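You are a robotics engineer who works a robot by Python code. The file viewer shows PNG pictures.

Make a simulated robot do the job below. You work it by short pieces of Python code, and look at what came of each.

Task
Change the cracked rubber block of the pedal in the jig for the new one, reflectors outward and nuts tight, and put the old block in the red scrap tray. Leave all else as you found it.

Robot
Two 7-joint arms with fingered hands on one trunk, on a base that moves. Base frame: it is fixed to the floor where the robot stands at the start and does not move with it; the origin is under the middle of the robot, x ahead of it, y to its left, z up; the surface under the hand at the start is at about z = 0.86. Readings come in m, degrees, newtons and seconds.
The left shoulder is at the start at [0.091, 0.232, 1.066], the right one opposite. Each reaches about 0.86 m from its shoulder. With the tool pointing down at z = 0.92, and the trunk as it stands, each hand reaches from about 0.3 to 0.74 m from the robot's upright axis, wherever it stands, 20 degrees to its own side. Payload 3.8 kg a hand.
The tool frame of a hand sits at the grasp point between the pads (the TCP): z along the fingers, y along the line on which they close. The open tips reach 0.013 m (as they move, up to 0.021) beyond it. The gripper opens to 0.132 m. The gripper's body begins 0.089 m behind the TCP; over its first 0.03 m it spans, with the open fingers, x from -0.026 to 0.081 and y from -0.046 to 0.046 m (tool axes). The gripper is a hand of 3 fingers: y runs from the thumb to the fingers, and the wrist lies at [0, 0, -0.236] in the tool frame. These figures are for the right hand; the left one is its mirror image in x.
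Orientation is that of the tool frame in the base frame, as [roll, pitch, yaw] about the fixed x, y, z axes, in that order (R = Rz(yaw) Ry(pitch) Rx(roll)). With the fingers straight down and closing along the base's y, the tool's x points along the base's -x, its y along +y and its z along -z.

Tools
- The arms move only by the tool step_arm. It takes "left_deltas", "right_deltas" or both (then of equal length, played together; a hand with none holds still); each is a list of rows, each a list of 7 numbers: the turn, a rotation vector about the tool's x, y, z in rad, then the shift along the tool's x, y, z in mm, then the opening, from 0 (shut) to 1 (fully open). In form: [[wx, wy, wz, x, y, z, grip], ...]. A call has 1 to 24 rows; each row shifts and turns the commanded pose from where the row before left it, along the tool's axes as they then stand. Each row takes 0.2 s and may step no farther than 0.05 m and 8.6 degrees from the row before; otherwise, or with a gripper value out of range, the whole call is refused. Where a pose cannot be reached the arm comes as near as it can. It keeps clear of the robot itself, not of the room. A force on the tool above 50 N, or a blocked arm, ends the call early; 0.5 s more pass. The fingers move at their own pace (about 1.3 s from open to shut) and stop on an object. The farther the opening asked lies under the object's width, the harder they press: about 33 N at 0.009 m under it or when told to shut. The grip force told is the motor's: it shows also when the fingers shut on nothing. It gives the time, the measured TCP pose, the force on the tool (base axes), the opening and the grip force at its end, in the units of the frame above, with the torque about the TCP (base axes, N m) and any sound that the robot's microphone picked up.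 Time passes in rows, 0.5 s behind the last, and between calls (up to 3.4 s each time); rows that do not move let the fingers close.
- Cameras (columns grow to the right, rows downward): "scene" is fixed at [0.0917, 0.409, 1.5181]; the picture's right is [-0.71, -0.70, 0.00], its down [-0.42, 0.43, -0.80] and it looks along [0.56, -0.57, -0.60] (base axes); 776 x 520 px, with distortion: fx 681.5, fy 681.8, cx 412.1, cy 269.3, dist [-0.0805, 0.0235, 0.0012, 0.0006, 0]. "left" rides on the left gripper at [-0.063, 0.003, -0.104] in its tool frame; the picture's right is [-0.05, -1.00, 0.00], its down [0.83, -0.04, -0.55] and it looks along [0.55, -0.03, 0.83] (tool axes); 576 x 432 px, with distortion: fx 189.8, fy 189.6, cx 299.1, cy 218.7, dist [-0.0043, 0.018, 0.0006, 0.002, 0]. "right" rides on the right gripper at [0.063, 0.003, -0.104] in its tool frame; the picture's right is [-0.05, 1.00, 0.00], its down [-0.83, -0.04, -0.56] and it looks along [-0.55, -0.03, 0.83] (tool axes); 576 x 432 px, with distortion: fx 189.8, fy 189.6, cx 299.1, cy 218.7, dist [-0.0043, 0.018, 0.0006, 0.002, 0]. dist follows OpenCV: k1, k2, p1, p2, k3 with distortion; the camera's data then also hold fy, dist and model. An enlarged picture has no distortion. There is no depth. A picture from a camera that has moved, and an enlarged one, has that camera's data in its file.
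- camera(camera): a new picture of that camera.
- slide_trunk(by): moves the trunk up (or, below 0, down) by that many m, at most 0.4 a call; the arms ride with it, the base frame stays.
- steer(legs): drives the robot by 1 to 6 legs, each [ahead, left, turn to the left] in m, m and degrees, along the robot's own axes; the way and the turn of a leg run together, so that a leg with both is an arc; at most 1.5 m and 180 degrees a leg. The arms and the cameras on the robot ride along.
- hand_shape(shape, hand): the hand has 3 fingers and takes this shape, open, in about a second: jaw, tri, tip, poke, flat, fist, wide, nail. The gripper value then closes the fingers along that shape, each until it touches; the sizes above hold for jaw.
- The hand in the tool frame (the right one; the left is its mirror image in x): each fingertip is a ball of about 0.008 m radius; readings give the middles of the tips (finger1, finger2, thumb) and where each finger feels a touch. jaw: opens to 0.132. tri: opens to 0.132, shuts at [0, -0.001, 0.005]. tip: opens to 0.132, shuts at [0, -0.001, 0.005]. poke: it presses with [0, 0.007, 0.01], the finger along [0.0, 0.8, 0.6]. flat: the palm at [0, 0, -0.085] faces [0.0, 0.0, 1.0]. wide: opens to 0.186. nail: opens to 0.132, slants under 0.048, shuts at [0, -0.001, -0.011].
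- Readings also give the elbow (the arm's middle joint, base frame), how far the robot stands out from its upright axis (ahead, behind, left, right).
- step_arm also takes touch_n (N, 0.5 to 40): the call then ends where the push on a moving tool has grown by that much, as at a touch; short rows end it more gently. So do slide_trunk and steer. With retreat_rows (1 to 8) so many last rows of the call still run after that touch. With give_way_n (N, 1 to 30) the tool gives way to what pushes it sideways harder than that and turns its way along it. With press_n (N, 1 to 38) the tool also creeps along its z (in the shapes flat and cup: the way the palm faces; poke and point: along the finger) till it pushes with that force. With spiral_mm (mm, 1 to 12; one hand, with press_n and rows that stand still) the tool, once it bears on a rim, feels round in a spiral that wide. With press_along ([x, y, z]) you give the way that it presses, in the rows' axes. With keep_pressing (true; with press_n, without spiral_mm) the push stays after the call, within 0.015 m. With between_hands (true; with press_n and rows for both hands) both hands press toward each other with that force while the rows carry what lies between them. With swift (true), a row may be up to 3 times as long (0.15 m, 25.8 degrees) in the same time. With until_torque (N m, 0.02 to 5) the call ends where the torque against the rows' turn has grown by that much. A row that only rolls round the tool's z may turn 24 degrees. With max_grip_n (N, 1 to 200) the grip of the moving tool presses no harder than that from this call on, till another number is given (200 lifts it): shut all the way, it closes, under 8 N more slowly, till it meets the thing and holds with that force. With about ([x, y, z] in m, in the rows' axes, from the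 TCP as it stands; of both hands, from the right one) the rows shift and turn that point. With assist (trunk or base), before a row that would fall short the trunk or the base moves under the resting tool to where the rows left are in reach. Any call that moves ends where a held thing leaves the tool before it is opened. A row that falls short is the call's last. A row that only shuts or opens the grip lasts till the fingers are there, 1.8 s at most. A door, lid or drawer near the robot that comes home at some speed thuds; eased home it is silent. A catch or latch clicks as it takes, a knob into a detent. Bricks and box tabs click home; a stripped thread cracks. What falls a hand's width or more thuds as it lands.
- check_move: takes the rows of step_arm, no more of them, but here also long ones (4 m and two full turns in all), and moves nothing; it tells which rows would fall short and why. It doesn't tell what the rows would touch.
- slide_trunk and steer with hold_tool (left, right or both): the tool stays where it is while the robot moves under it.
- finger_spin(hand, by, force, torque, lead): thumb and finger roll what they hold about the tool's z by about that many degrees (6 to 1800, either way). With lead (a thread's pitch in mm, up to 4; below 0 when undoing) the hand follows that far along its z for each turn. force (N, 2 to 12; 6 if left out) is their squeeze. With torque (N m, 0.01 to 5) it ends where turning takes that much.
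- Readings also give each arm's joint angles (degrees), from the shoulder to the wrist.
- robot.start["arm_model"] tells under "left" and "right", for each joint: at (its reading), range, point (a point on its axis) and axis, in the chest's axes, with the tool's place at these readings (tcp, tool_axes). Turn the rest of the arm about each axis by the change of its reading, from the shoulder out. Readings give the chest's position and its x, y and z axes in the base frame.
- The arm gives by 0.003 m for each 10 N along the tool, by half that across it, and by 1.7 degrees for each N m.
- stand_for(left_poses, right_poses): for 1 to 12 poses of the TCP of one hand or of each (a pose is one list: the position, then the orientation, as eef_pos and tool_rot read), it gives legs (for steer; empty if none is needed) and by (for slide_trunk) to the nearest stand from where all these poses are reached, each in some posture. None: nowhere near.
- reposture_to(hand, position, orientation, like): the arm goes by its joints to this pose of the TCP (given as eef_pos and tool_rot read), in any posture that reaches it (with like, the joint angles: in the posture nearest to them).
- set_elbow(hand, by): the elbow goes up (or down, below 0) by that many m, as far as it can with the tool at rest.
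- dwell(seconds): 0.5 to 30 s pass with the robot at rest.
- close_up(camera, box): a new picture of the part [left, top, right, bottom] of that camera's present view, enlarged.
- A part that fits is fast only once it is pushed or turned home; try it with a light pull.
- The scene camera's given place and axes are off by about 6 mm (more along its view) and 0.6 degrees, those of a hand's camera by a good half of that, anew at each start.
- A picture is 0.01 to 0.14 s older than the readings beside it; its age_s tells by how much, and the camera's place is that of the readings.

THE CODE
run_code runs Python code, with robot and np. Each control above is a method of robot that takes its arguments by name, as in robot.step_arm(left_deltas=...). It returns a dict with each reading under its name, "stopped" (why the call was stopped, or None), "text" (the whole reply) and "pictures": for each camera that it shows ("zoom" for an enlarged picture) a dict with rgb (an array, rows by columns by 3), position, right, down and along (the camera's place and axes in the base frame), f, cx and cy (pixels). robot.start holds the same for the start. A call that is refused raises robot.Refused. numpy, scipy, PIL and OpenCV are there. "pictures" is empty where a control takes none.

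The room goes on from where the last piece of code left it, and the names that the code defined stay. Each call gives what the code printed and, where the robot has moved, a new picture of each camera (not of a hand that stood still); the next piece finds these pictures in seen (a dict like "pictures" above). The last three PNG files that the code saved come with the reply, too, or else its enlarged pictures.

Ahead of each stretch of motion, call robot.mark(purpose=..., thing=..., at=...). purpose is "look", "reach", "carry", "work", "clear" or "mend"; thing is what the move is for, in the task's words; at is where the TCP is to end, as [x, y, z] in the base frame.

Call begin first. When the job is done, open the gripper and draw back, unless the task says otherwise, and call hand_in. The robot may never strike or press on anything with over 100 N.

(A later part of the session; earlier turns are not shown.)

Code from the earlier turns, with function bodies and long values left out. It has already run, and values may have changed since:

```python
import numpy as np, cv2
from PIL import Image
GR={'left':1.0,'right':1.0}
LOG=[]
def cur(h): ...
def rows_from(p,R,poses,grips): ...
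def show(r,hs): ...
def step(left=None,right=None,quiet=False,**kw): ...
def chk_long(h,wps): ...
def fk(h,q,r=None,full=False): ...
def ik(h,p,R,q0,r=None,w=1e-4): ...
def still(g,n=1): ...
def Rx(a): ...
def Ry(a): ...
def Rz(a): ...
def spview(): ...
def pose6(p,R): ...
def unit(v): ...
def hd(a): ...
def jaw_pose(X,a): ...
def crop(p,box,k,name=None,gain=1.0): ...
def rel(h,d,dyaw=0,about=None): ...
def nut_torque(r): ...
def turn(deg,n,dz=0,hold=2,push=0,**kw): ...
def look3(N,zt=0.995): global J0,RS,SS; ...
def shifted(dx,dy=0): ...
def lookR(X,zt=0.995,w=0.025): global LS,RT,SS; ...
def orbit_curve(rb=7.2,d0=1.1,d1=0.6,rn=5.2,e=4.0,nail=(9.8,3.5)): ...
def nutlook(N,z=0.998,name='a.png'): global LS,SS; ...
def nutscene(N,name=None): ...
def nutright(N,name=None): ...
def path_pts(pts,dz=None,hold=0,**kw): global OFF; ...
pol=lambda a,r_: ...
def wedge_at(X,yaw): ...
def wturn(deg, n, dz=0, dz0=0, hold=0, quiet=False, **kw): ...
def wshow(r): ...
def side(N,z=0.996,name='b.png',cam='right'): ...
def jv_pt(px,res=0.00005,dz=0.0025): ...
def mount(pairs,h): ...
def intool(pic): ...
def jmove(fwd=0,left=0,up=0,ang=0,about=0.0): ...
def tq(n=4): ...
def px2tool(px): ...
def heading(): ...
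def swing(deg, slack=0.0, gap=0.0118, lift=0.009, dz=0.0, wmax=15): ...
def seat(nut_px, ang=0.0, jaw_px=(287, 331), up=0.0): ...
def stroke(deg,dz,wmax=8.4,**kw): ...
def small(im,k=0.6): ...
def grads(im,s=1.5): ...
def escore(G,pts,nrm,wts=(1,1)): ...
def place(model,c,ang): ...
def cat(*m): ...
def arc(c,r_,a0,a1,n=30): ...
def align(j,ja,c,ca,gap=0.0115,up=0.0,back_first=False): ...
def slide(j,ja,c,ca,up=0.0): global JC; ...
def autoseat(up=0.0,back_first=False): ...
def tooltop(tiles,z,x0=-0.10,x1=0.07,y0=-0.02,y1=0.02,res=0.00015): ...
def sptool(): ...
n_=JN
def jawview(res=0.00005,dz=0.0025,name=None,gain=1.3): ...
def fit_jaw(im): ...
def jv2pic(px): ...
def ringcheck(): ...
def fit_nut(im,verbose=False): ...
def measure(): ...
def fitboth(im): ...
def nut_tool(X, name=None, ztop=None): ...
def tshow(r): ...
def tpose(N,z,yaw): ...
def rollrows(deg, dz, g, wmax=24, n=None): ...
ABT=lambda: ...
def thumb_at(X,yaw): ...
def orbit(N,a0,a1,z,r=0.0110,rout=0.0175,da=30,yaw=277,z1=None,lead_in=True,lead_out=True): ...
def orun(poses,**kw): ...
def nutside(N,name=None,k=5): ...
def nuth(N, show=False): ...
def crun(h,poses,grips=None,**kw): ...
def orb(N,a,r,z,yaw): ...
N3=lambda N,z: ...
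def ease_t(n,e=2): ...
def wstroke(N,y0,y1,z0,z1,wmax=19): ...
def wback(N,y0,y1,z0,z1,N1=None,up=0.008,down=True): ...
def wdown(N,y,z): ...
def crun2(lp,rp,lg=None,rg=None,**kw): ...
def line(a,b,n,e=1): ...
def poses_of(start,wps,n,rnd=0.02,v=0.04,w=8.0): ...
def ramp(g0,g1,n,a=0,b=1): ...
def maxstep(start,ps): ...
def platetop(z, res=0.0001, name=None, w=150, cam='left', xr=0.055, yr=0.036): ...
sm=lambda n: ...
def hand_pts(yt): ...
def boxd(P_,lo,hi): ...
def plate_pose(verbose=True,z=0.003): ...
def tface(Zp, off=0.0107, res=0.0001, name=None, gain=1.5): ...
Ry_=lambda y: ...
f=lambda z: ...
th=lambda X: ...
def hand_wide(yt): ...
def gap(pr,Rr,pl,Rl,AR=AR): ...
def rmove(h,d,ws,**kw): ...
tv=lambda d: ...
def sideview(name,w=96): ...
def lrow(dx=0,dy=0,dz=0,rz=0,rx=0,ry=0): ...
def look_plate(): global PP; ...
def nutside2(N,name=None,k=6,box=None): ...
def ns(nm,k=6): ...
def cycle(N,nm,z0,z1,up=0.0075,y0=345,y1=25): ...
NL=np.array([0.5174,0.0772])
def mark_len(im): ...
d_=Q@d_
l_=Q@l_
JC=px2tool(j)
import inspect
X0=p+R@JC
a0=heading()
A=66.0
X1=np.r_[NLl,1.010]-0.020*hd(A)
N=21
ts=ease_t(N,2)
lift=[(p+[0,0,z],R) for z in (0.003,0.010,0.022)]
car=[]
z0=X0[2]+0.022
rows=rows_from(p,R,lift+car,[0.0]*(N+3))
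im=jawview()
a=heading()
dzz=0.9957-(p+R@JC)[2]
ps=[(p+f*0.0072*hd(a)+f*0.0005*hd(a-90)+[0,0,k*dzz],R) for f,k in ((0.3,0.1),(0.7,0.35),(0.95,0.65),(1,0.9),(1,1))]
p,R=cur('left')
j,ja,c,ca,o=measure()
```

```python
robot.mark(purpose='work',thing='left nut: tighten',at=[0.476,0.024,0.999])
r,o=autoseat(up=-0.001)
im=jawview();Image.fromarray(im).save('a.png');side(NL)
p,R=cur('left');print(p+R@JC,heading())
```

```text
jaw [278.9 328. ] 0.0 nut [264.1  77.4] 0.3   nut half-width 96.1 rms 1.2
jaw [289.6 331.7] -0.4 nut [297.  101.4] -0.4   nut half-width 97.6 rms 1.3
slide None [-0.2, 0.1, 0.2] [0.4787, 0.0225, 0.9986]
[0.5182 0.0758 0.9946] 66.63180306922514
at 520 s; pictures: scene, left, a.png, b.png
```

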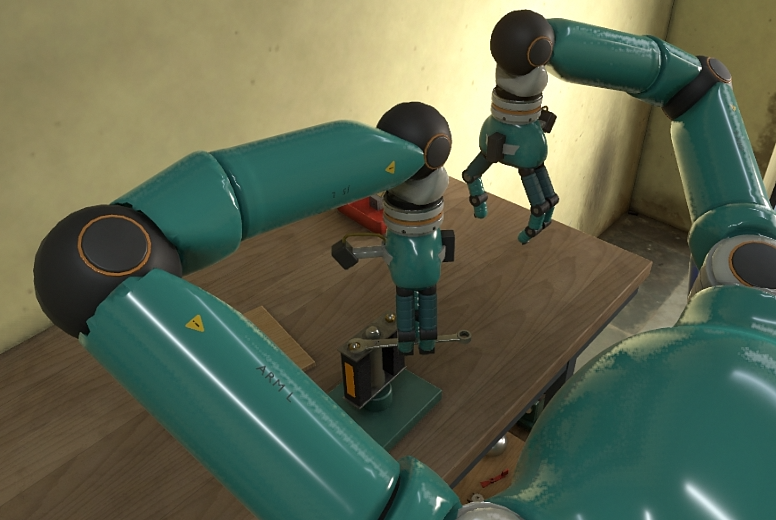

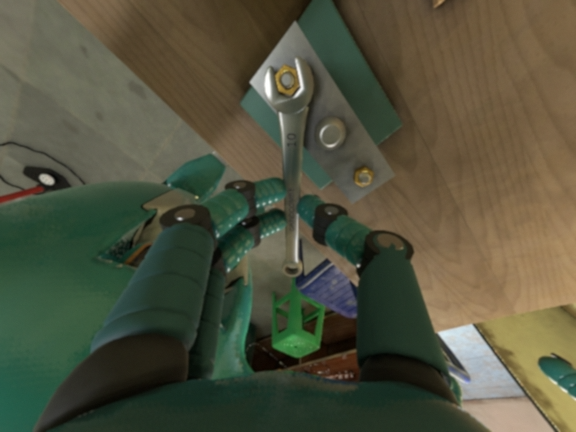

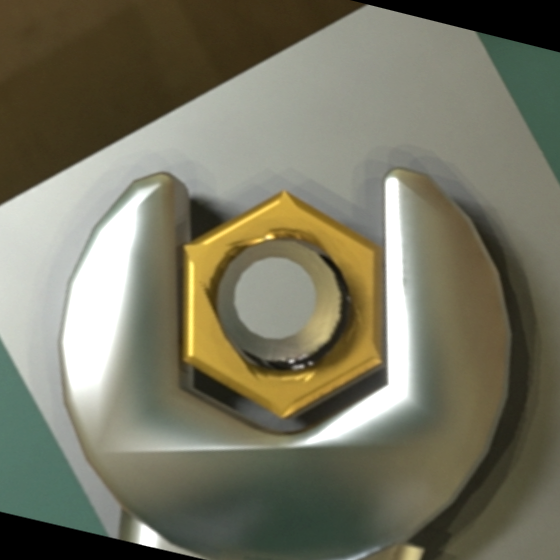

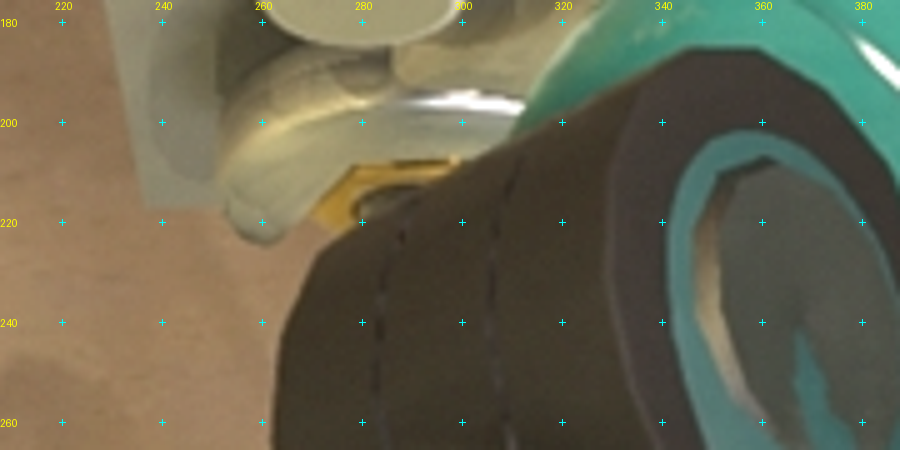

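```python
src=inspect.getsource(fit_nut).replace('def fit_nut(','def fit_seated(').replace('gold[260:]=0','gold[470:]=0;gold[:130]=0').replace('(ce[1:,1]<190)','(ce[1:,1]<420)').replace('fit_nut.','fit_seated.')
exec(src)
def seated(name=None):
    im=jawview();j,ja=fit_jaw(im);c,ca=fit_seated(im)
    print('seated: jaw',j.round(1),round(ja,1),'nut',c.round(1),round(ca,1),'size %.1f rms %.1f'%(fit_seated.size,fit_seated.rms),'heading %.1f'%heading())
    if name: Image.fromarray(im).save(name)
    if fit_seated.rms>3 or not 90<fit_seated.size<108: Image.fromarray(im).save('a.png');raise RuntimeError('bad fit')
    return j,ja,c,ca
def stroke2(deg,dz,C,wmax=8.4,**kw):
    n=min(24,int(np.ceil(abs(deg)/wmax))+1);w=np.ones(n);w[0]=0.5;w[-1]=0.5;w/=w.sum()
    rows=[[float(v) for v in np.r_[n_*np.radians(deg*k),n_*dz*k*1e3,GR['left']]] for k in w]
    r=step(left=rows,about=[float(v) for v in C],quiet=True,**kw);print('stroke',r['stopped'],'heading %.1f'%heading(),'F',r['left_ft_force'],'M',r['left_moment'],'T %.2f'%nut_torque(r),r['left_eef_pos'],{k:v for k,v in r.items() if 'sound' in k or 'heard' in k});return r
j,ja,c,ca=seated()
C=px2tool(c);print(C,JC,n_)
r=stroke2(-181,-0.0003,C,until_torque=0.35)
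j,ja,c,ca=seated('a.png');side(NL)
p,R=cur('left');print(p+R@px2tool(c))
```

```text
seated: jaw [285.6 329.8] -0.2 nut [279.5 304.5] -1.1 size 98.6 rms 1.5 heading 66.6
[-0.0674  0.0041  0.0043] [-0.0663  0.0033  0.0042] [ 0.      0.059  -0.9983]
stroke None heading -114.3 F [-0.4, -0.4, -0.6] M [0.0, -0.02, -0.02] T -0.02 [0.5593, 0.1309, 0.9987] {}
seated: jaw [312.3 334.2] -1.4 nut [312.8 269.1] 2.8 size 99.1 rms 1.2 heading -114.3
[0.5166 0.0759 0.9948]
at 525 s; pictures: scene, left, a.png, b.png
```

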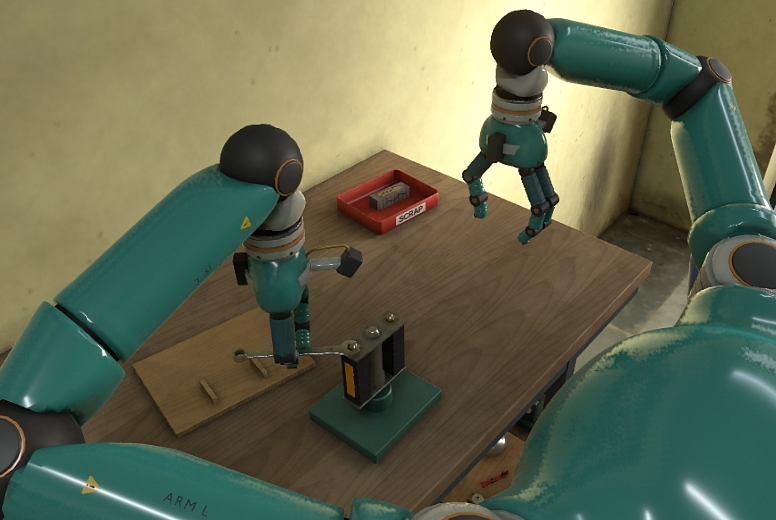

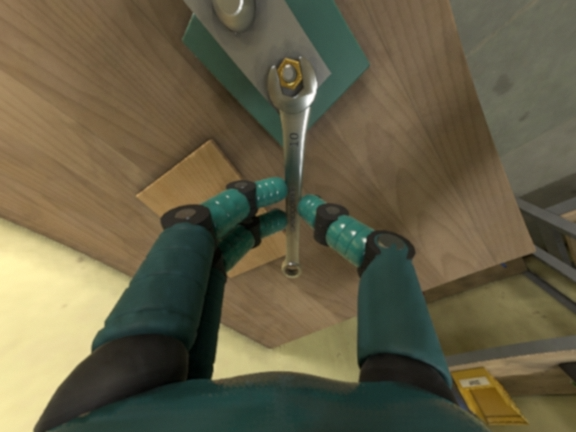

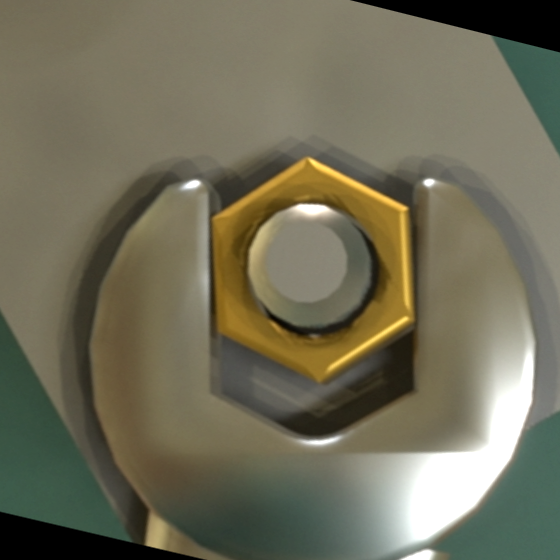

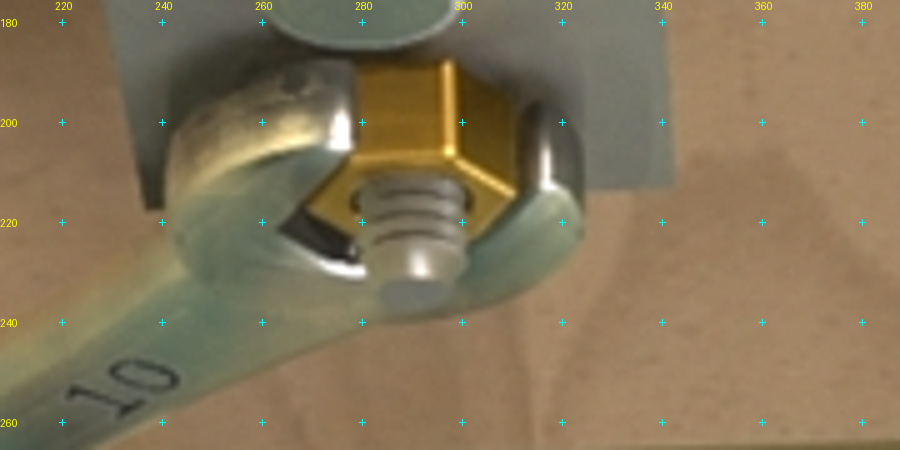

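```python
print(r["left joints allow a turn about the tool's z of"], r['left_joint angles'])
for i,q in enumerate(LOG[:57]):
    if i<26 or i>48:
        print(i,q['t'],q['left_eef_pos'],q['left_tool_rot'],q.get('left_mean force',q['left_ft_force']),q['left_moment'],q['left_finger_force'],q['stopped'] and q['stopped'][:60])
```

```text
[30.0, -320.0] [121.4, 67.0, -56.0, 115.4, -69.4, 104.0, -139.8]
0 3.3 [0.6824, 0.1596, 0.9846] [179.7, 0.0, 83.9] [0.2, 0.1, -0.3] [-0.04, 0.0, -0.04] 0.1 None
1 5.0 [0.6813, 0.156, 0.8854] [179.7, 0.2, 84.1] [0.5, -0.6, -0.1] [0.01, 0.01, -0.04] 0.0 None
2 6.9 [0.6815, 0.1564, 0.8857] [179.7, 0.2, 84.0] [0.02, 0.02, -0.01] [-0.01, 0.0, -0.01] 0.1 None
3 9.8 [0.6815, 0.1563, 0.8859] [179.7, 0.2, 84.0] [-0.01, 0.06, -0.04] [0.0, -0.02, -0.02] 0.1 None
4 11.6 [0.681, 0.156, 0.8833] [-179.9, -0.2, 84.5] [0.9, 0.0, 0.7] [-0.01, -0.04, 0.01] 0.1 stopped in row 6 (left hand): the force on the tool changed 
5 13.6 [0.6802, 0.1564, 0.8881] [-179.6, 0.3, 85.6] [0.01, 0.0, 0.22] [-0.01, 0.0, -0.02] 5.0 None
6 14.5 [0.68, 0.1561, 0.891] [-179.6, 0.1, 85.6] [0.33, 0.16, 3.17] [0.0, 0.03, 0.0] 14.4 None
7 16.5 [0.6798, 0.1561, 0.8909] [-179.5, 0.1, 85.5] [0.23, -0.16, 0.73] [0.0, 0.04, 0.0] 0.1 None
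8 18.6 [0.6783, 0.1581, 0.8835] [176.5, -0.2, 86.5] [-0.7, 0.1, 1.35] [-0.02, 0.01, -0.03] 4.5 None
9 20.7 [0.6765, 0.1564, 0.8865] [176.8, 0.2, 87.0] [1.0, -0.2, -0.2] [-0.03, -0.07, 0.02] 0.1 None
10 21.9 [0.6766, 0.1565, 0.8864] [176.8, 0.2, 87.0] [0.07, 0.01, 0.11] [0.0, -0.02, -0.03] 5.1 None
11 22.5 [0.6767, 0.1565, 0.8864] [176.8, 0.2, 87.0] [-0.29, 0.12, 0.02] [0.02, -0.01, 0.02] 9.8 None
12 23.2 [0.6767, 0.1565, 0.8865] [176.8, 0.2, 87.0] [0.02, -0.28, 0.01] [0.0, 0.01, 0.01] 15.9 None
13 26.9 [0.4212, 0.0803, 1.007] [176.8, -0.2, 174.7] [-0.5, 0.8, -0.1] [0.02, 0.02, -0.01] 15.7 None
14 28.0 [0.427, 0.0828, 1.0004] [176.9, -0.2, 174.6] [0.1, 0.2, -0.2] [-0.01, 0.01, -0.01] 16.4 None
15 29.6 [0.4398, 0.0849, 1.0011] [176.9, -0.3, 174.6] [-0.7, 0.4, 0.3] [0.02, 0.0, 0.01] 16.0 None
16 30.6 [0.4411, 0.0753, 1.002] [176.9, -0.3, -179.2] [-2.5, 1.2, -0.1] [0.02, 0.04, -0.02] 16.1 None
17 31.3 [0.4408, 0.0699, 1.001] [176.8, -0.2, -175.6] [-3.7, 1.0, 0.4] [0.01, 0.03, 0.03] 15.8 None
18 32.4 [0.4435, 0.0559, 1.0002] [176.7, -0.2, -164.9] [-2.79, -0.09, 0.03] [-0.04, 0.0, 0.03] 15.9 None
19 33.7 [0.4512, 0.0377, 1.0001] [176.6, -0.2, -150.5] [-2.52, -0.8, -0.19] [0.01, -0.02, 0.0] 16.5 None
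20 36.5 [0.4333, 0.0211, 1.0005] [176.9, 0.3, 173.9] [-0.3, 0.1, -0.3] [-0.01, 0.04, -0.02] 16.3 None
21 37.9 [0.4444, 0.0228, 0.9999] [176.9, 0.3, 174.0] [-0.8, 0.1, -0.1] [0.01, 0.0, -0.01] 15.9 None
22 39.2 [0.4457, 0.0112, 0.9996] [176.7, 0.1, -178.3] [1.3, 0.6, 0.4] [0.01, 0.01, 0.02] 16.0 None
23 40.5 [0.4459, 0.0009, 1.0007] [177.1, 0.3, -170.1] [-1.27, -0.06, -0.41] [-0.03, 0.02, -0.01] 15.6 None
24 41.9 [0.4571, -0.0246, 1.0006] [177.1, 0.1, -149.9] [-0.3, -0.5, -1.4] [-0.04, 0.03, -0.03] 15.8 None
25 45.3 [0.3939, 0.2204, 1.0006] [180.0, 0.3, -86.2] [0.2, -0.4, -0.9] [0.02, 0.01, 0.02] 16.1 None
49 84.3 [0.5258, 0.2198, 1.0002] [179.8, 0.3, -86.2] [0.17, -0.53, -0.35] [-0.03, -0.03, 0.0] 15.8 None
50 89.0 [0.4393, 0.054, 1.0015] [177.0, 0.1, 150.5] [0.8, 1.5, -0.3] [0.0, -0.01, -0.02] 16.3 None
51 90.0 [0.4515, 0.069, 1.0019] [176.5, 0.2, 139.7] [-1.7, 0.6, -0.7] [0.01, -0.03, 0.0] 16.3 None
52 91.2 [0.4612, 0.0654, 1.0013] [176.5, 0.1, 139.8] [0.1, 1.2, 0.2] [0.01, 0.0, 0.04] 15.9 None
53 93.5 [0.454, -0.0257, 1.0022] [176.6, 0.5, -150.5] [0.7, 0.0, -0.5] [0.02, 0.03, -0.05] 16.1 None
54 94.0 [0.4541, -0.0259, 1.0019] [176.6, 0.6, -150.7] [-0.35, 0.03, -0.38] [-0.01, 0.03, 0.0] 16.3 None
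55 94.5 [0.454, -0.0259, 1.0019] [176.6, 0.6, -150.7] [0.23, 0.3, -0.49] [-0.02, 0.07, -0.01] 16.0 None
56 95.0 [0.454, -0.0259, 1.002] [176.6, 0.6, -150.7] [0.54, -0.13, -0.9] [-0.04, -0.02, -0.01] 16.3 None
at 525 s; pictures: none, as the robot has not moved
```

```python
JC=px2tool(j)
robot.mark(purpose='work',thing='left nut: tighten',at=[0.479,0.022,0.999])
r=swing(181.5,slack=(j[1]-c[1])*0.00005,dz=0.0)
r,o=autoseat()
j,ja,c,ca=seated('a.png')
p,R=cur('left');print(p+R@px2tool(c))
```

```text
t 529.6 left [0.4728, 0.013, 0.9983] [176.8, 0.1, -129.4] F [0.1, 0.2, -0.5] M [-0.01, 0.01, 0.02] w 0.0066 gf 15.0
{'left_touch': [[-0.0117, 0.0052, 0.0049], [0.011, 0.0049, 0.0049], [-0.0003, -0.0063, 0.004]], "left joints allow a turn about the tool's z of": [240.0, -130.0]}
jaw [289.7 327.7] -0.4 nut [346.1  71.5] 1.9   nut half-width 97.2 rms 0.7
jaw [286.8 327.2] -0.3 nut [302.3  87.8] -0.2   nut half-width 97.2 rms 1.0
jaw [292.4 329. ] -0.5 nut [293.5 105.8] -0.4   nut half-width 96.8 rms 0.9
slide None [-1.5, -1.5, -1.2] [0.4816, 0.0211, 0.9991]
seated: jaw [278.3 331.9] 0.1 nut [272.3 314.1] 1.0 size 97.7 rms 1.0 heading 69.1
[0.5183 0.0772 0.9951]
at 532 s; pictures: scene, left, a.png
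```

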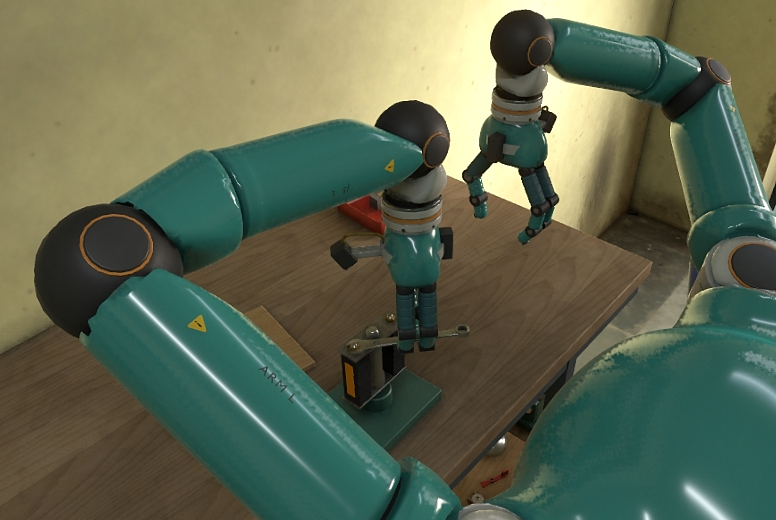

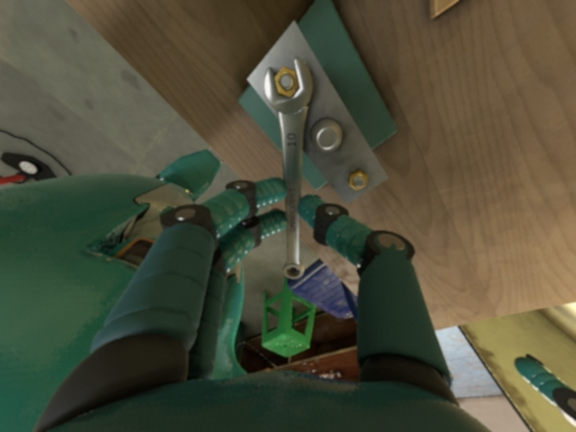

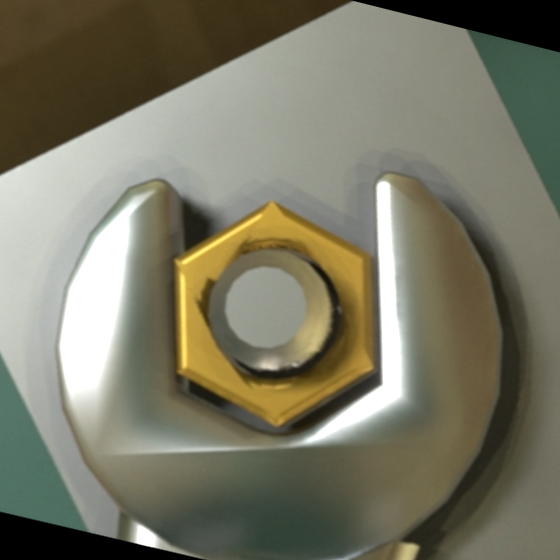

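```python
print(d_,l_)
C=px2tool(c)-0.0009*d_+0.0008*l_
r=stroke2(-185,-0.0005,C,touch_n=3.5)
j,ja,c,ca=seated('a.png');side(NL)
p,R=cur('left');print(p+R@px2tool(c))
```

```text
[-0.9601  0.279   0.0165] [0.2795 0.9585 0.0567]
stroke None heading -115.8 F [0.1, 1.7, -0.3] M [0.0, -0.03, -0.03] T 0.04 [0.5573, 0.1287, 0.9982] {}
seated: jaw [276.5 332.5] 0.2 nut [276.7 314.4] 3.8 size 99.5 rms 0.9 heading -115.8
[0.5158 0.076  0.9941]
at 541 s; pictures: scene, left, a.png, b.png
```

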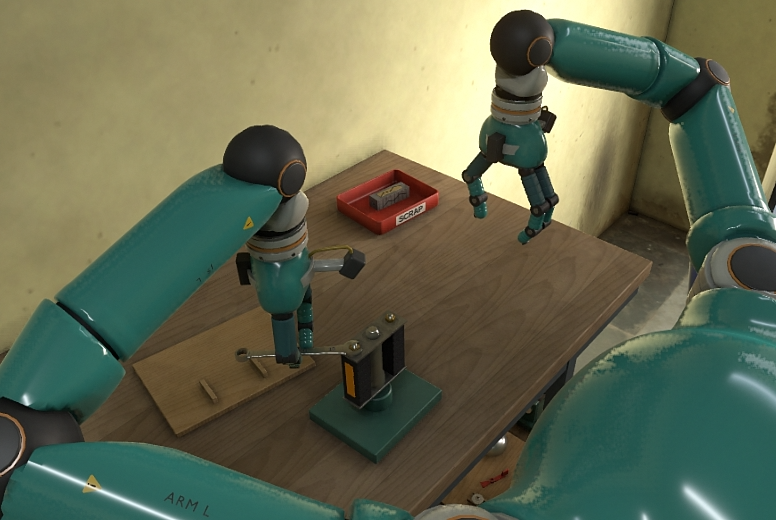

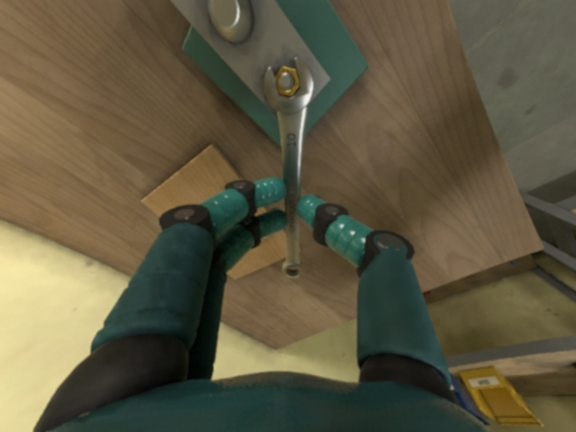

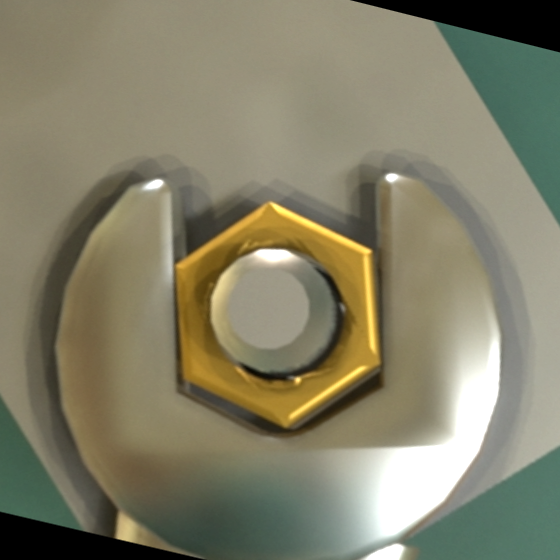

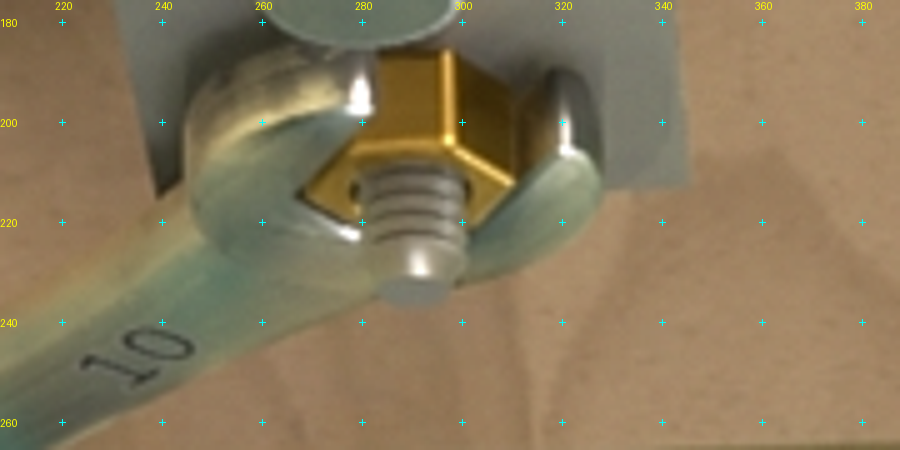

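```python
def swing2(deg,X0,X1,z1,gap=0.0118,lift=0.009,wmax=15,J1=None):
    # off the nut (centre X0), round it by deg, and stop before it (centre X1, jaw height z1)
    p,R=cur('left');a0=heading();z0=(p+R@JC)[2];J1=JC if J1 is None else J1
    def ps(da,back,up,t):
        Q=Rz(da)@R;X=np.r_[np.array(X0[:2])*(1-t)+np.array(X1[:2])*t,z0*(1-t)+z1*t]
        return (X-back*hd(a0+da)+[0,0,up]-Q@(JC*(1-t)+J1*t),Q)
    poses=[ps(0,0.005,0.0003,0),ps(0,0.012,0.0015,0),ps(np.sign(deg)*3,0.017,0.005,0)]
    n=int(np.ceil(abs(deg)/wmax))+1
    for i in range(1,n+1):
        t=i/n;s=0.5*t+0.5*(0.5-0.5*np.cos(np.pi*t));poses.append(ps(np.sign(deg)*3+(deg-np.sign(deg)*3)*s,0.018 if i<n else 0.016,(lift if i<n-1 else 0.005 if i<n else 0.002),s))
    poses+=[ps(deg,gap+0.0015,0,1),ps(deg,gap,0,1)]
    return step(left=rows_from(p,R,poses,[GR['left']]*len(poses)),swift=True)
JC=px2tool(j);J0=px2tool(np.array([285.,330.]))
p,R=cur('left');X0=p+R@JC+(j[1]-c[1])*0.00005*hd(heading())
r=swing2(68.0-heading(),X0,np.array([0.5183,0.0772])+0.0006*hd(-22)[:2],0.9948,J1=J0)
r,o=autoseat()
j,ja,c,ca=seated('a.png')
p,R=cur('left');print(p+R@px2tool(c))
```

```text
t 545.6 left [0.4776, 0.0124, 1.0004] [176.5, -0.3, -128.0] F [-0.4, -0.3, -0.1] M [-0.01, 0.03, 0.01] w 0.0066 gf 14.8
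{'left_touch': [[-0.0121, 0.0061, 0.0044], [0.0113, 0.0056, 0.0047], [0.0006, -0.006, 0.0043]], "left joints allow a turn about the tool's z of": [240.0, -130.0]}
jaw [273.1 325.1] 0.3 nut [267.8 116.7] 0.4   nut half-width 96.1 rms 1.1
slide None [0.1, 0.4, -0.3] [0.4796, 0.0221, 1.0006]
seated: jaw [282.2 330.5] -0.1 nut [281.6 301.1] 0.7 size 95.6 rms 2.5 heading 68.0
[0.518  0.0779 0.9964]
at 547 s; pictures: scene, left, a.png
```

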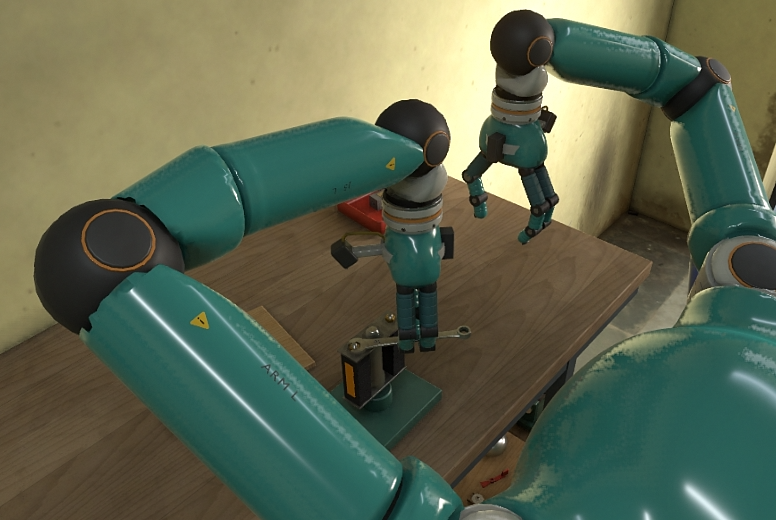

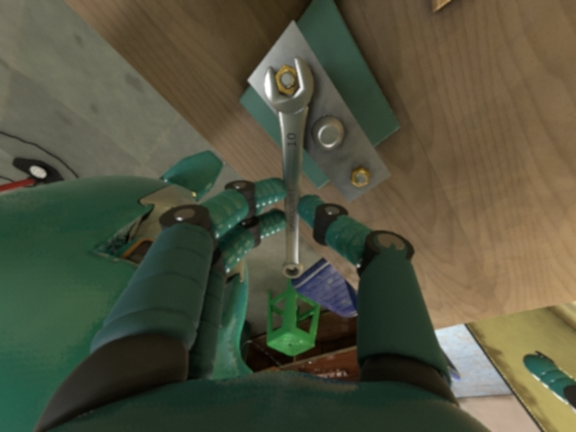

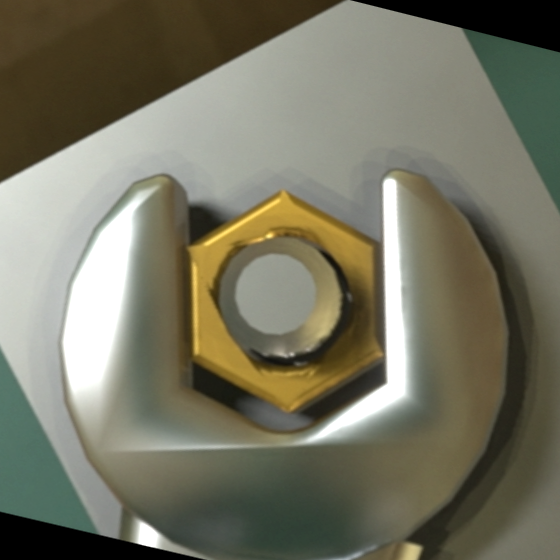

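```python
def stroke3(deg,C,dz0=0.0,fw0=0.0,dz=0.0,wmax=8.4,**kw):
    # first two rows settle the jaw (dz0 up, fw0 ahead) while the turn starts
    n=min(24,int(np.ceil(abs(deg)/wmax))+2);w=np.ones(n);w[0]=0.15;w[1]=0.6;w[-1]=0.6;w/=w.sum()
    e=np.zeros(n);e[0]=0.6;e[1]=0.4
    rows=[[float(v) for v in np.r_[n_*np.radians(deg*k),(n_*(dz*k+dz0*f)+d_*fw0*f)*1e3,GR['left']]] for k,f in zip(w,e)]
    r=step(left=rows,about=[float(v) for v in C],quiet=True,**kw);print('stroke',r['stopped'],'heading %.1f'%heading(),'F',r['left_ft_force'],'M',r['left_moment'],'T %.2f'%nut_torque(r),r['left_eef_pos'],{k:v for k,v in r.items() if 'sound' in k or 'heard' in k});return r
C=px2tool(c)-0.0009*d_+0.0008*l_-0.0005*d_
r=stroke3(-184,C,dz0=-0.0016,fw0=0.0005,dz=-0.0003,touch_n=3.5)
j,ja,c,ca=seated('a.png');side(NL)
p,R=cur('left');print(p+R@px2tool(c));print(r['text'][:900])
```

```text
stroke stopped in row 15 (left hand): the force on the tool changed by as much as was asked; the commanded pose now lies on the row's line, as far along as the tool got heading -36.1 F [-1.2, 0.3, -1.0] M [0.02, -0.01, 0.04] T 0.09 [0.4704, 0.1257, 1.0008] {}
seated: jaw [249.2 324.2] 1.4 nut [249.  298.4] 5.5 size 99.5 rms 1.5 heading -36.1
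[0.5162 0.0761 0.9966]
t: 552.9
left_eef_pos: [0.4704, 0.1257, 1.0008]
left_tool_rot: [176.5, -0.2, 127.7]
left_ft_force: [-1.2, 0.3, -1.0]
left_moment: [0.02, -0.01, 0.04]
left_gripper_width: 0.0066
left_finger_force: 14.9
left_shape: jaw
left_fingertips: [[-0.0116, 0.0104, 0.005], [0.0122, 0.0095, 0.0047], [-0.0009, -0.0119, 0.0042]]
left_touch: [[-0.0121, 0.006, 0.0048], [0.011, 0.0046, 0.0052], [-0.0002, -0.0055, 0.004]]
left_joint angles: [135.1, 69.2, -64.5, 129.8, -58.8, 98.5, -47.8]
left_elbow: [0.463, 0.4136, 1.1876]
right_eef_pos: [0.53, -0.1996, 1.0291]
right_tool_rot: [179.7, 0.8, -85.7]
right_ft_force: [-0.8, -0.6, -0.4]
right_moment: [-0.01, 0.01, 0.02]
right_gripper_width: 0.0596
right_finger_force: 0.2
right_shape: jaw
right_fingertips: [[0.0123, 0.0371, 0.0055], [-0.0124, 0.038, 0.0052], [-0.0005, -0.0393, 0.004]]
right_joint angles: [126.8, 80.4, -58.5, 117.8, 120.4, -106.8, -110.9]
right_elb
at 553 s; pictures: scene, left, a.png, b.png
```

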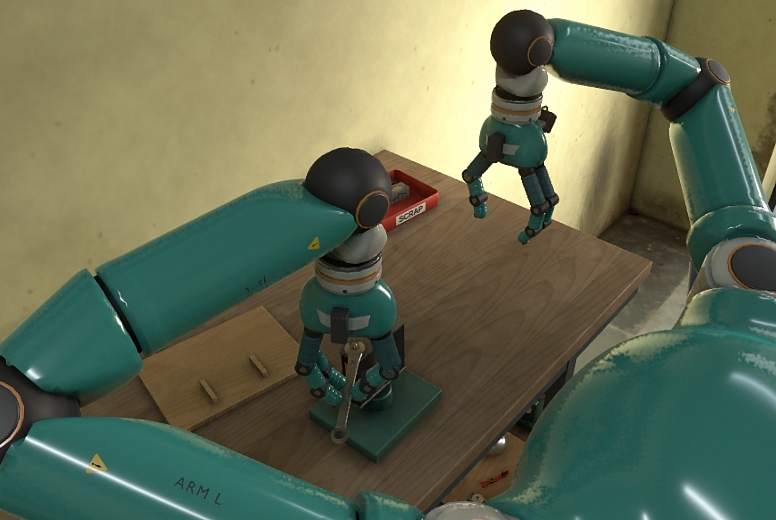

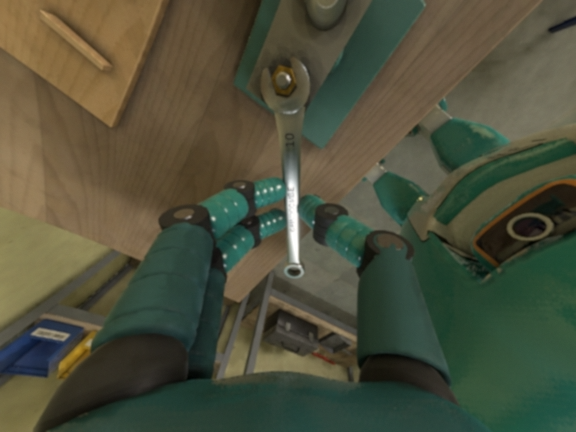

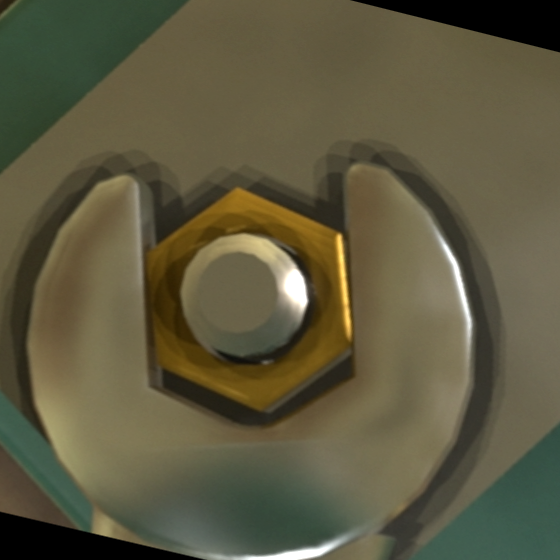

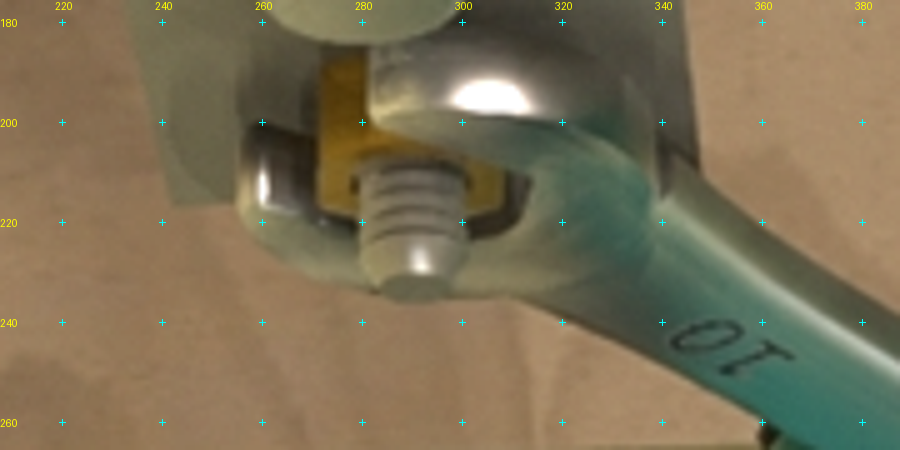

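```python
JC=px2tool(c)
def tstep(deg,n=2,hold=4,**kw):
    rows=[[float(v) for v in np.r_[n_*np.radians(deg/n),0,0,0,GR['left']]] for _ in range(n)]+still(GR['left'],hold)
    r=step(left=rows,about=[float(v) for v in JC],quiet=True,**kw)
    F=np.array(r.get('left_mean force',r['left_ft_force']));a=heading()
    print(r['stopped'] and r['stopped'][:70],'T %.2f'%nut_torque(r),'F along %.1f lat %.1f z %.1f'%(F@hd(a),F@hd(a+90),F[2]),'M',r['left_moment'],'w',r['left_gripper_width'],{k:v for k,v in r.items() if 'sound' in k or 'heard' in k})
    j,ja,c,ca=seated();print('   nut heading %.1f'%(a+ca),(cur('left')[0]+cur('left')[1]@px2tool(c)).round(4));return r
r=tstep(-4)
jawview(name='a.png');side(NL)
```

```text
None T 0.09 F along -0.7 lat -0.8 z -0.5 M [0.0, 0.05, 0.03] w 0.0066 {}
seated: jaw [228.7 319.5] 2.3 nut [231.4 302.8] 6.9 size 99.0 rms 1.5 heading -40.8
   nut heading -33.9 [0.5172 0.0765 0.9945]
at 554 s; pictures: scene, left, a.png, b.png
```

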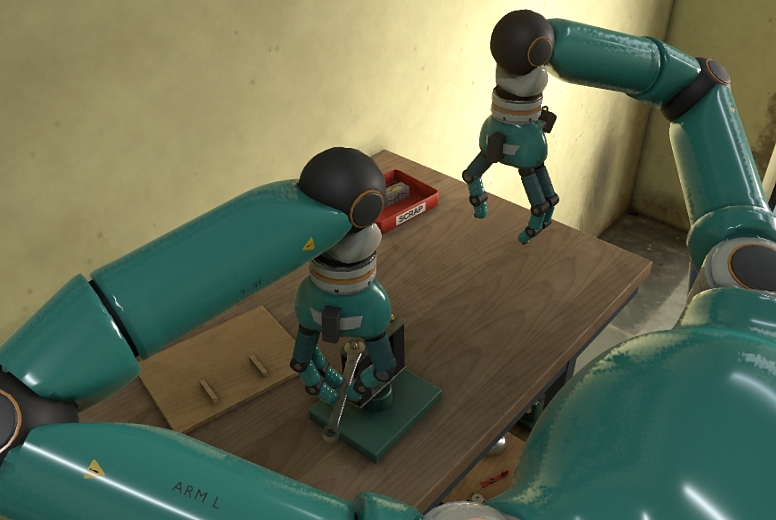

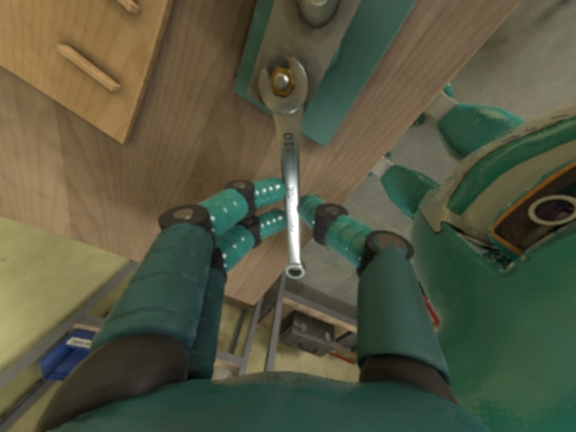

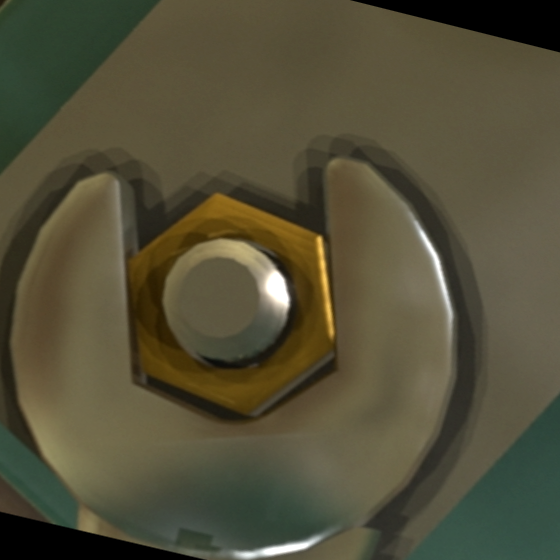

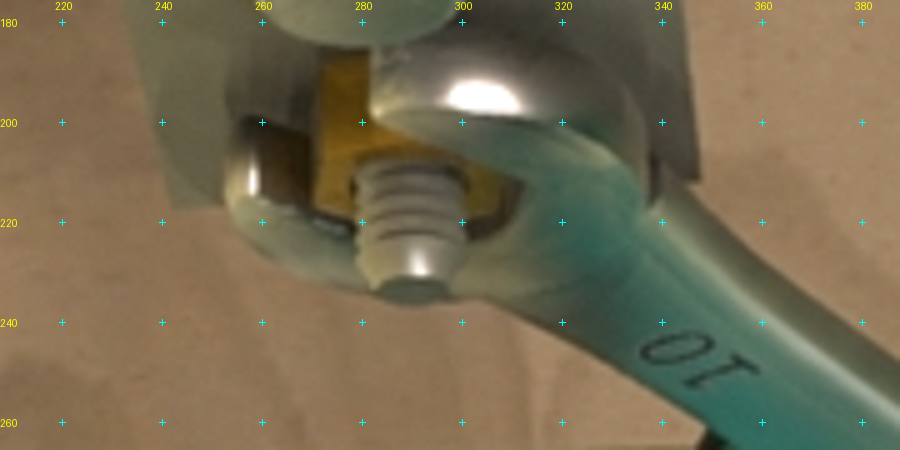

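```python
def tstep(deg,n=2,hold=4,sh=(0,0,0),**kw):
    s=(d_*sh[0]+l_*sh[1]+n_*sh[2])*1e3/n
    rows=[[float(v) for v in np.r_[n_*np.radians(deg/n),s,GR['left']]] for _ in range(n)]+still(GR['left'],hold)
    r=step(left=rows,about=[float(v) for v in JC],quiet=True,**kw)
    F=np.array(r.get('left_mean force',r['left_ft_force']));a=heading()
    print(r['stopped'] and r['stopped'][:70],'T %.2f'%nut_torque(r),'F along %.1f lat %.1f z %.1f'%(F@hd(a),F@hd(a+90),F[2]),'M',r['left_moment'],'w',r['left_gripper_width'],{k:v for k,v in r.items() if 'sound' in k or 'heard' in k})
    j,ja,c,ca=seated();print('   nut heading %.1f'%(a+ca),(cur('left')[0]+cur('left')[1]@px2tool(c)).round(4));return r
JC=px2tool(np.array([270.,310.]))
r=tstep(-4,sh=(0,0.002,0))
jawview(name='a.png');side(NL)
```

```text
None T 0.06 F along -0.1 lat -1.3 z -0.4 M [0.0, 0.0, -0.02] w 0.0065 {}
seated: jaw [272.  328.8] 0.3 nut [272.4 308.9] 5.0 size 100.6 rms 1.7 heading -45.0
   nut heading -39.9 [0.5185 0.0746 0.9934]
at 556 s; pictures: scene, left, a.png, b.png
```

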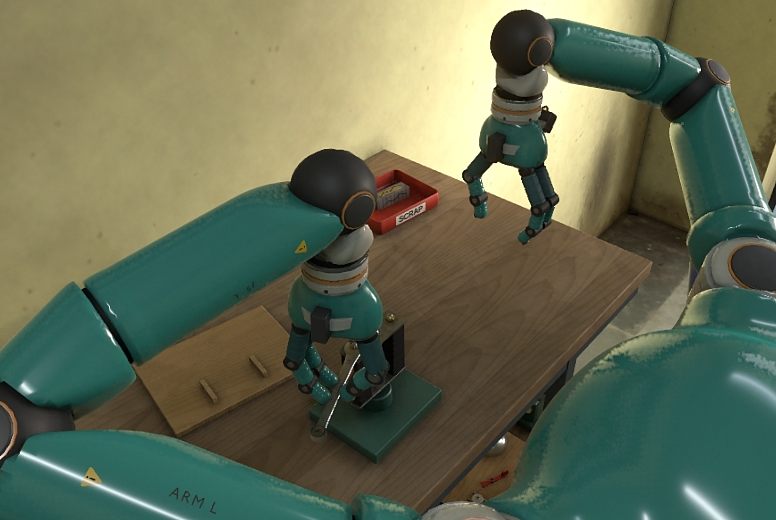

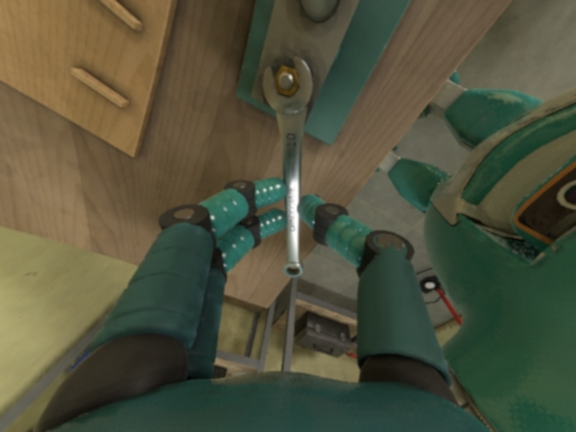

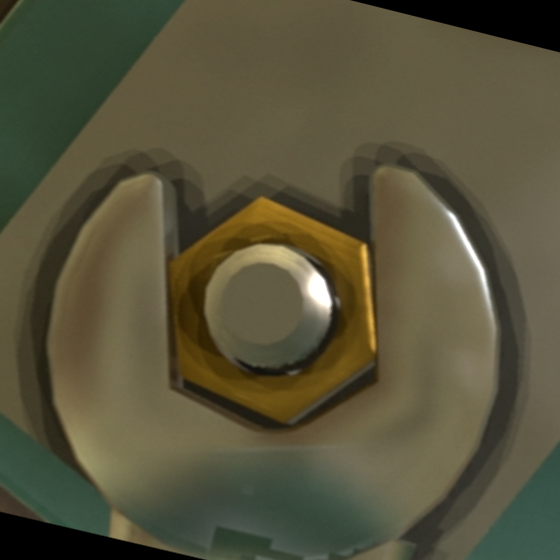

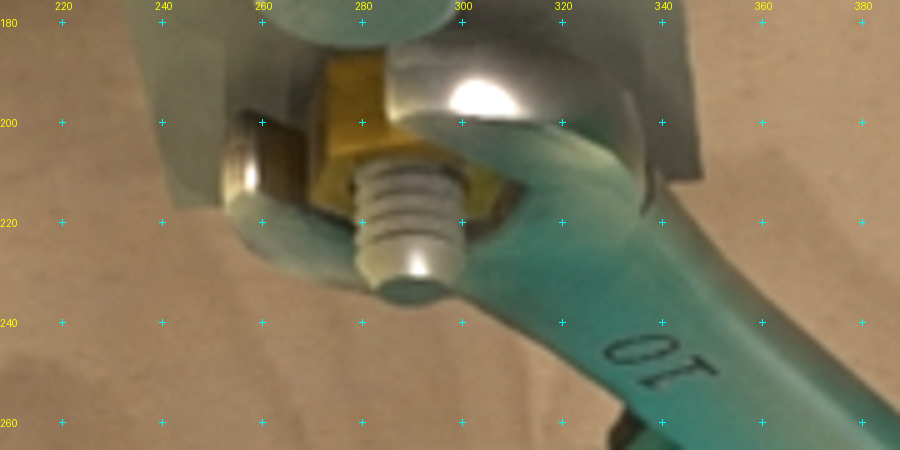

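```python
C=px2tool(np.array([275.,309.]))
r=stroke3(-70,C,dz0=0.0005,wmax=5,touch_n=4)
j,ja,c,ca=seated('a.png');side(NL)
p,R=cur('left');print(p+R@px2tool(c),heading()+ca)
```

```text
stroke stopped in row 15 (left hand): the force on the tool changed by as much as was asked; the commanded pose now lies on the row's line, as far along as the tool got heading -102.8 F [0.0, -0.5, -0.8] M [0.01, 0.01, -0.03] T -0.04 [0.5455, 0.1377, 0.9985] {}
seated: jaw [283.1 327. ] -0.1 nut [284.5 288. ] 2.9 size 99.2 rms 2.4 heading -102.8
[0.5162 0.0758 0.9946] -99.86166084783994
at 559 s; pictures: scene, left, a.png, b.png
```

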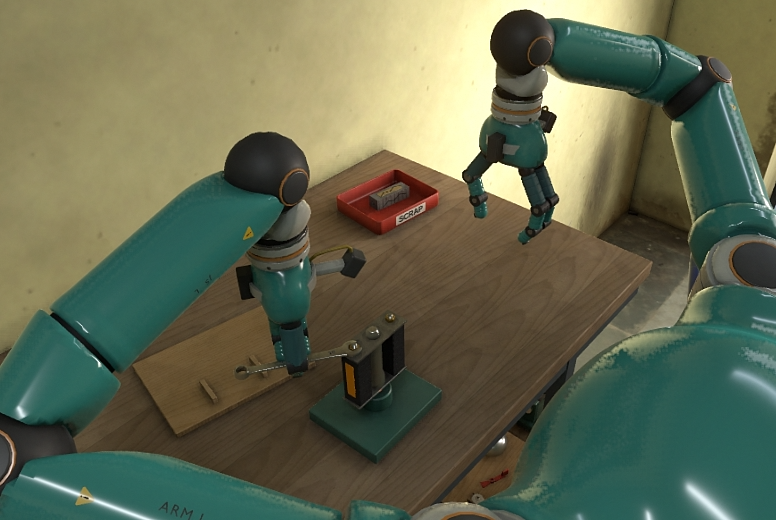

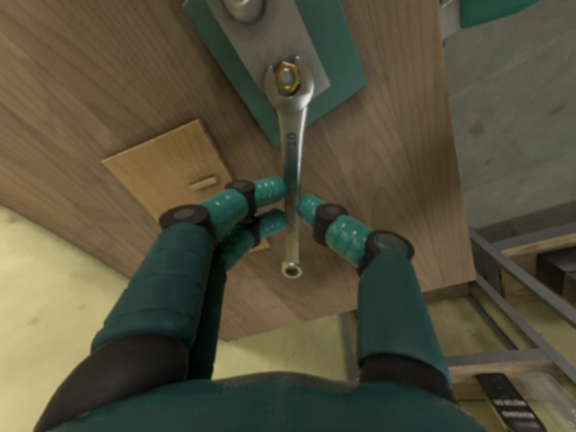

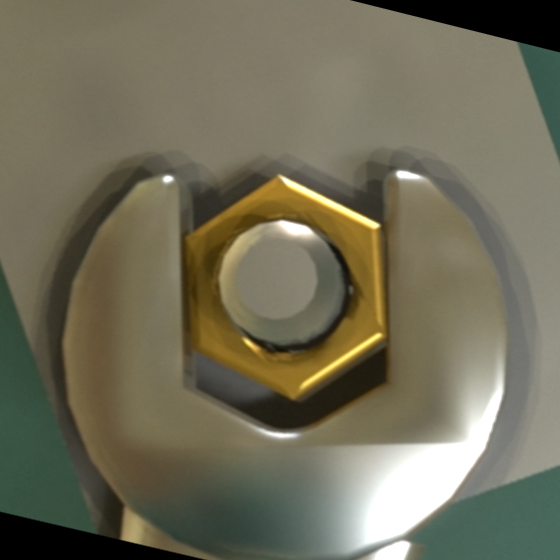

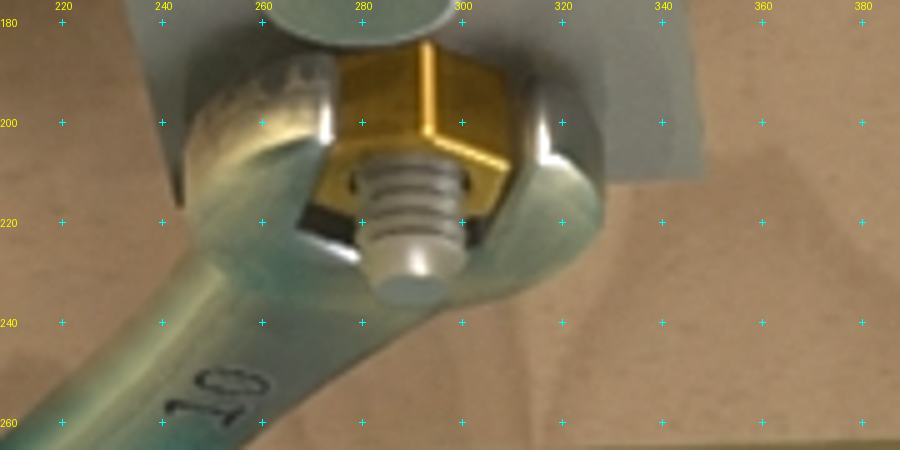

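```python
JC=px2tool(np.array([283.,295.]))
r=tstep(-9,n=3,hold=2,sh=(0.0006,0,0),touch_n=6)
print(r['left_ft_force'],r.get('left_mean force'),r['stopped'])
jawview(name='a.png');side(NL)
```

```text
None T 0.28 F along -1.4 lat -3.3 z 0.2 M [0.03, 0.04, 0.04] w 0.0069 {}
seated: jaw [261.3 327.5] 0.8 nut [261.6 302.6] 5.7 size 99.4 rms 2.0 heading -111.6
   nut heading -105.9 [0.5168 0.0765 0.9951]
[-2.7, 2.4, -0.8] [-2.61, 2.51, 0.16] None
at 561 s; pictures: scene, left, a.png, b.png
```

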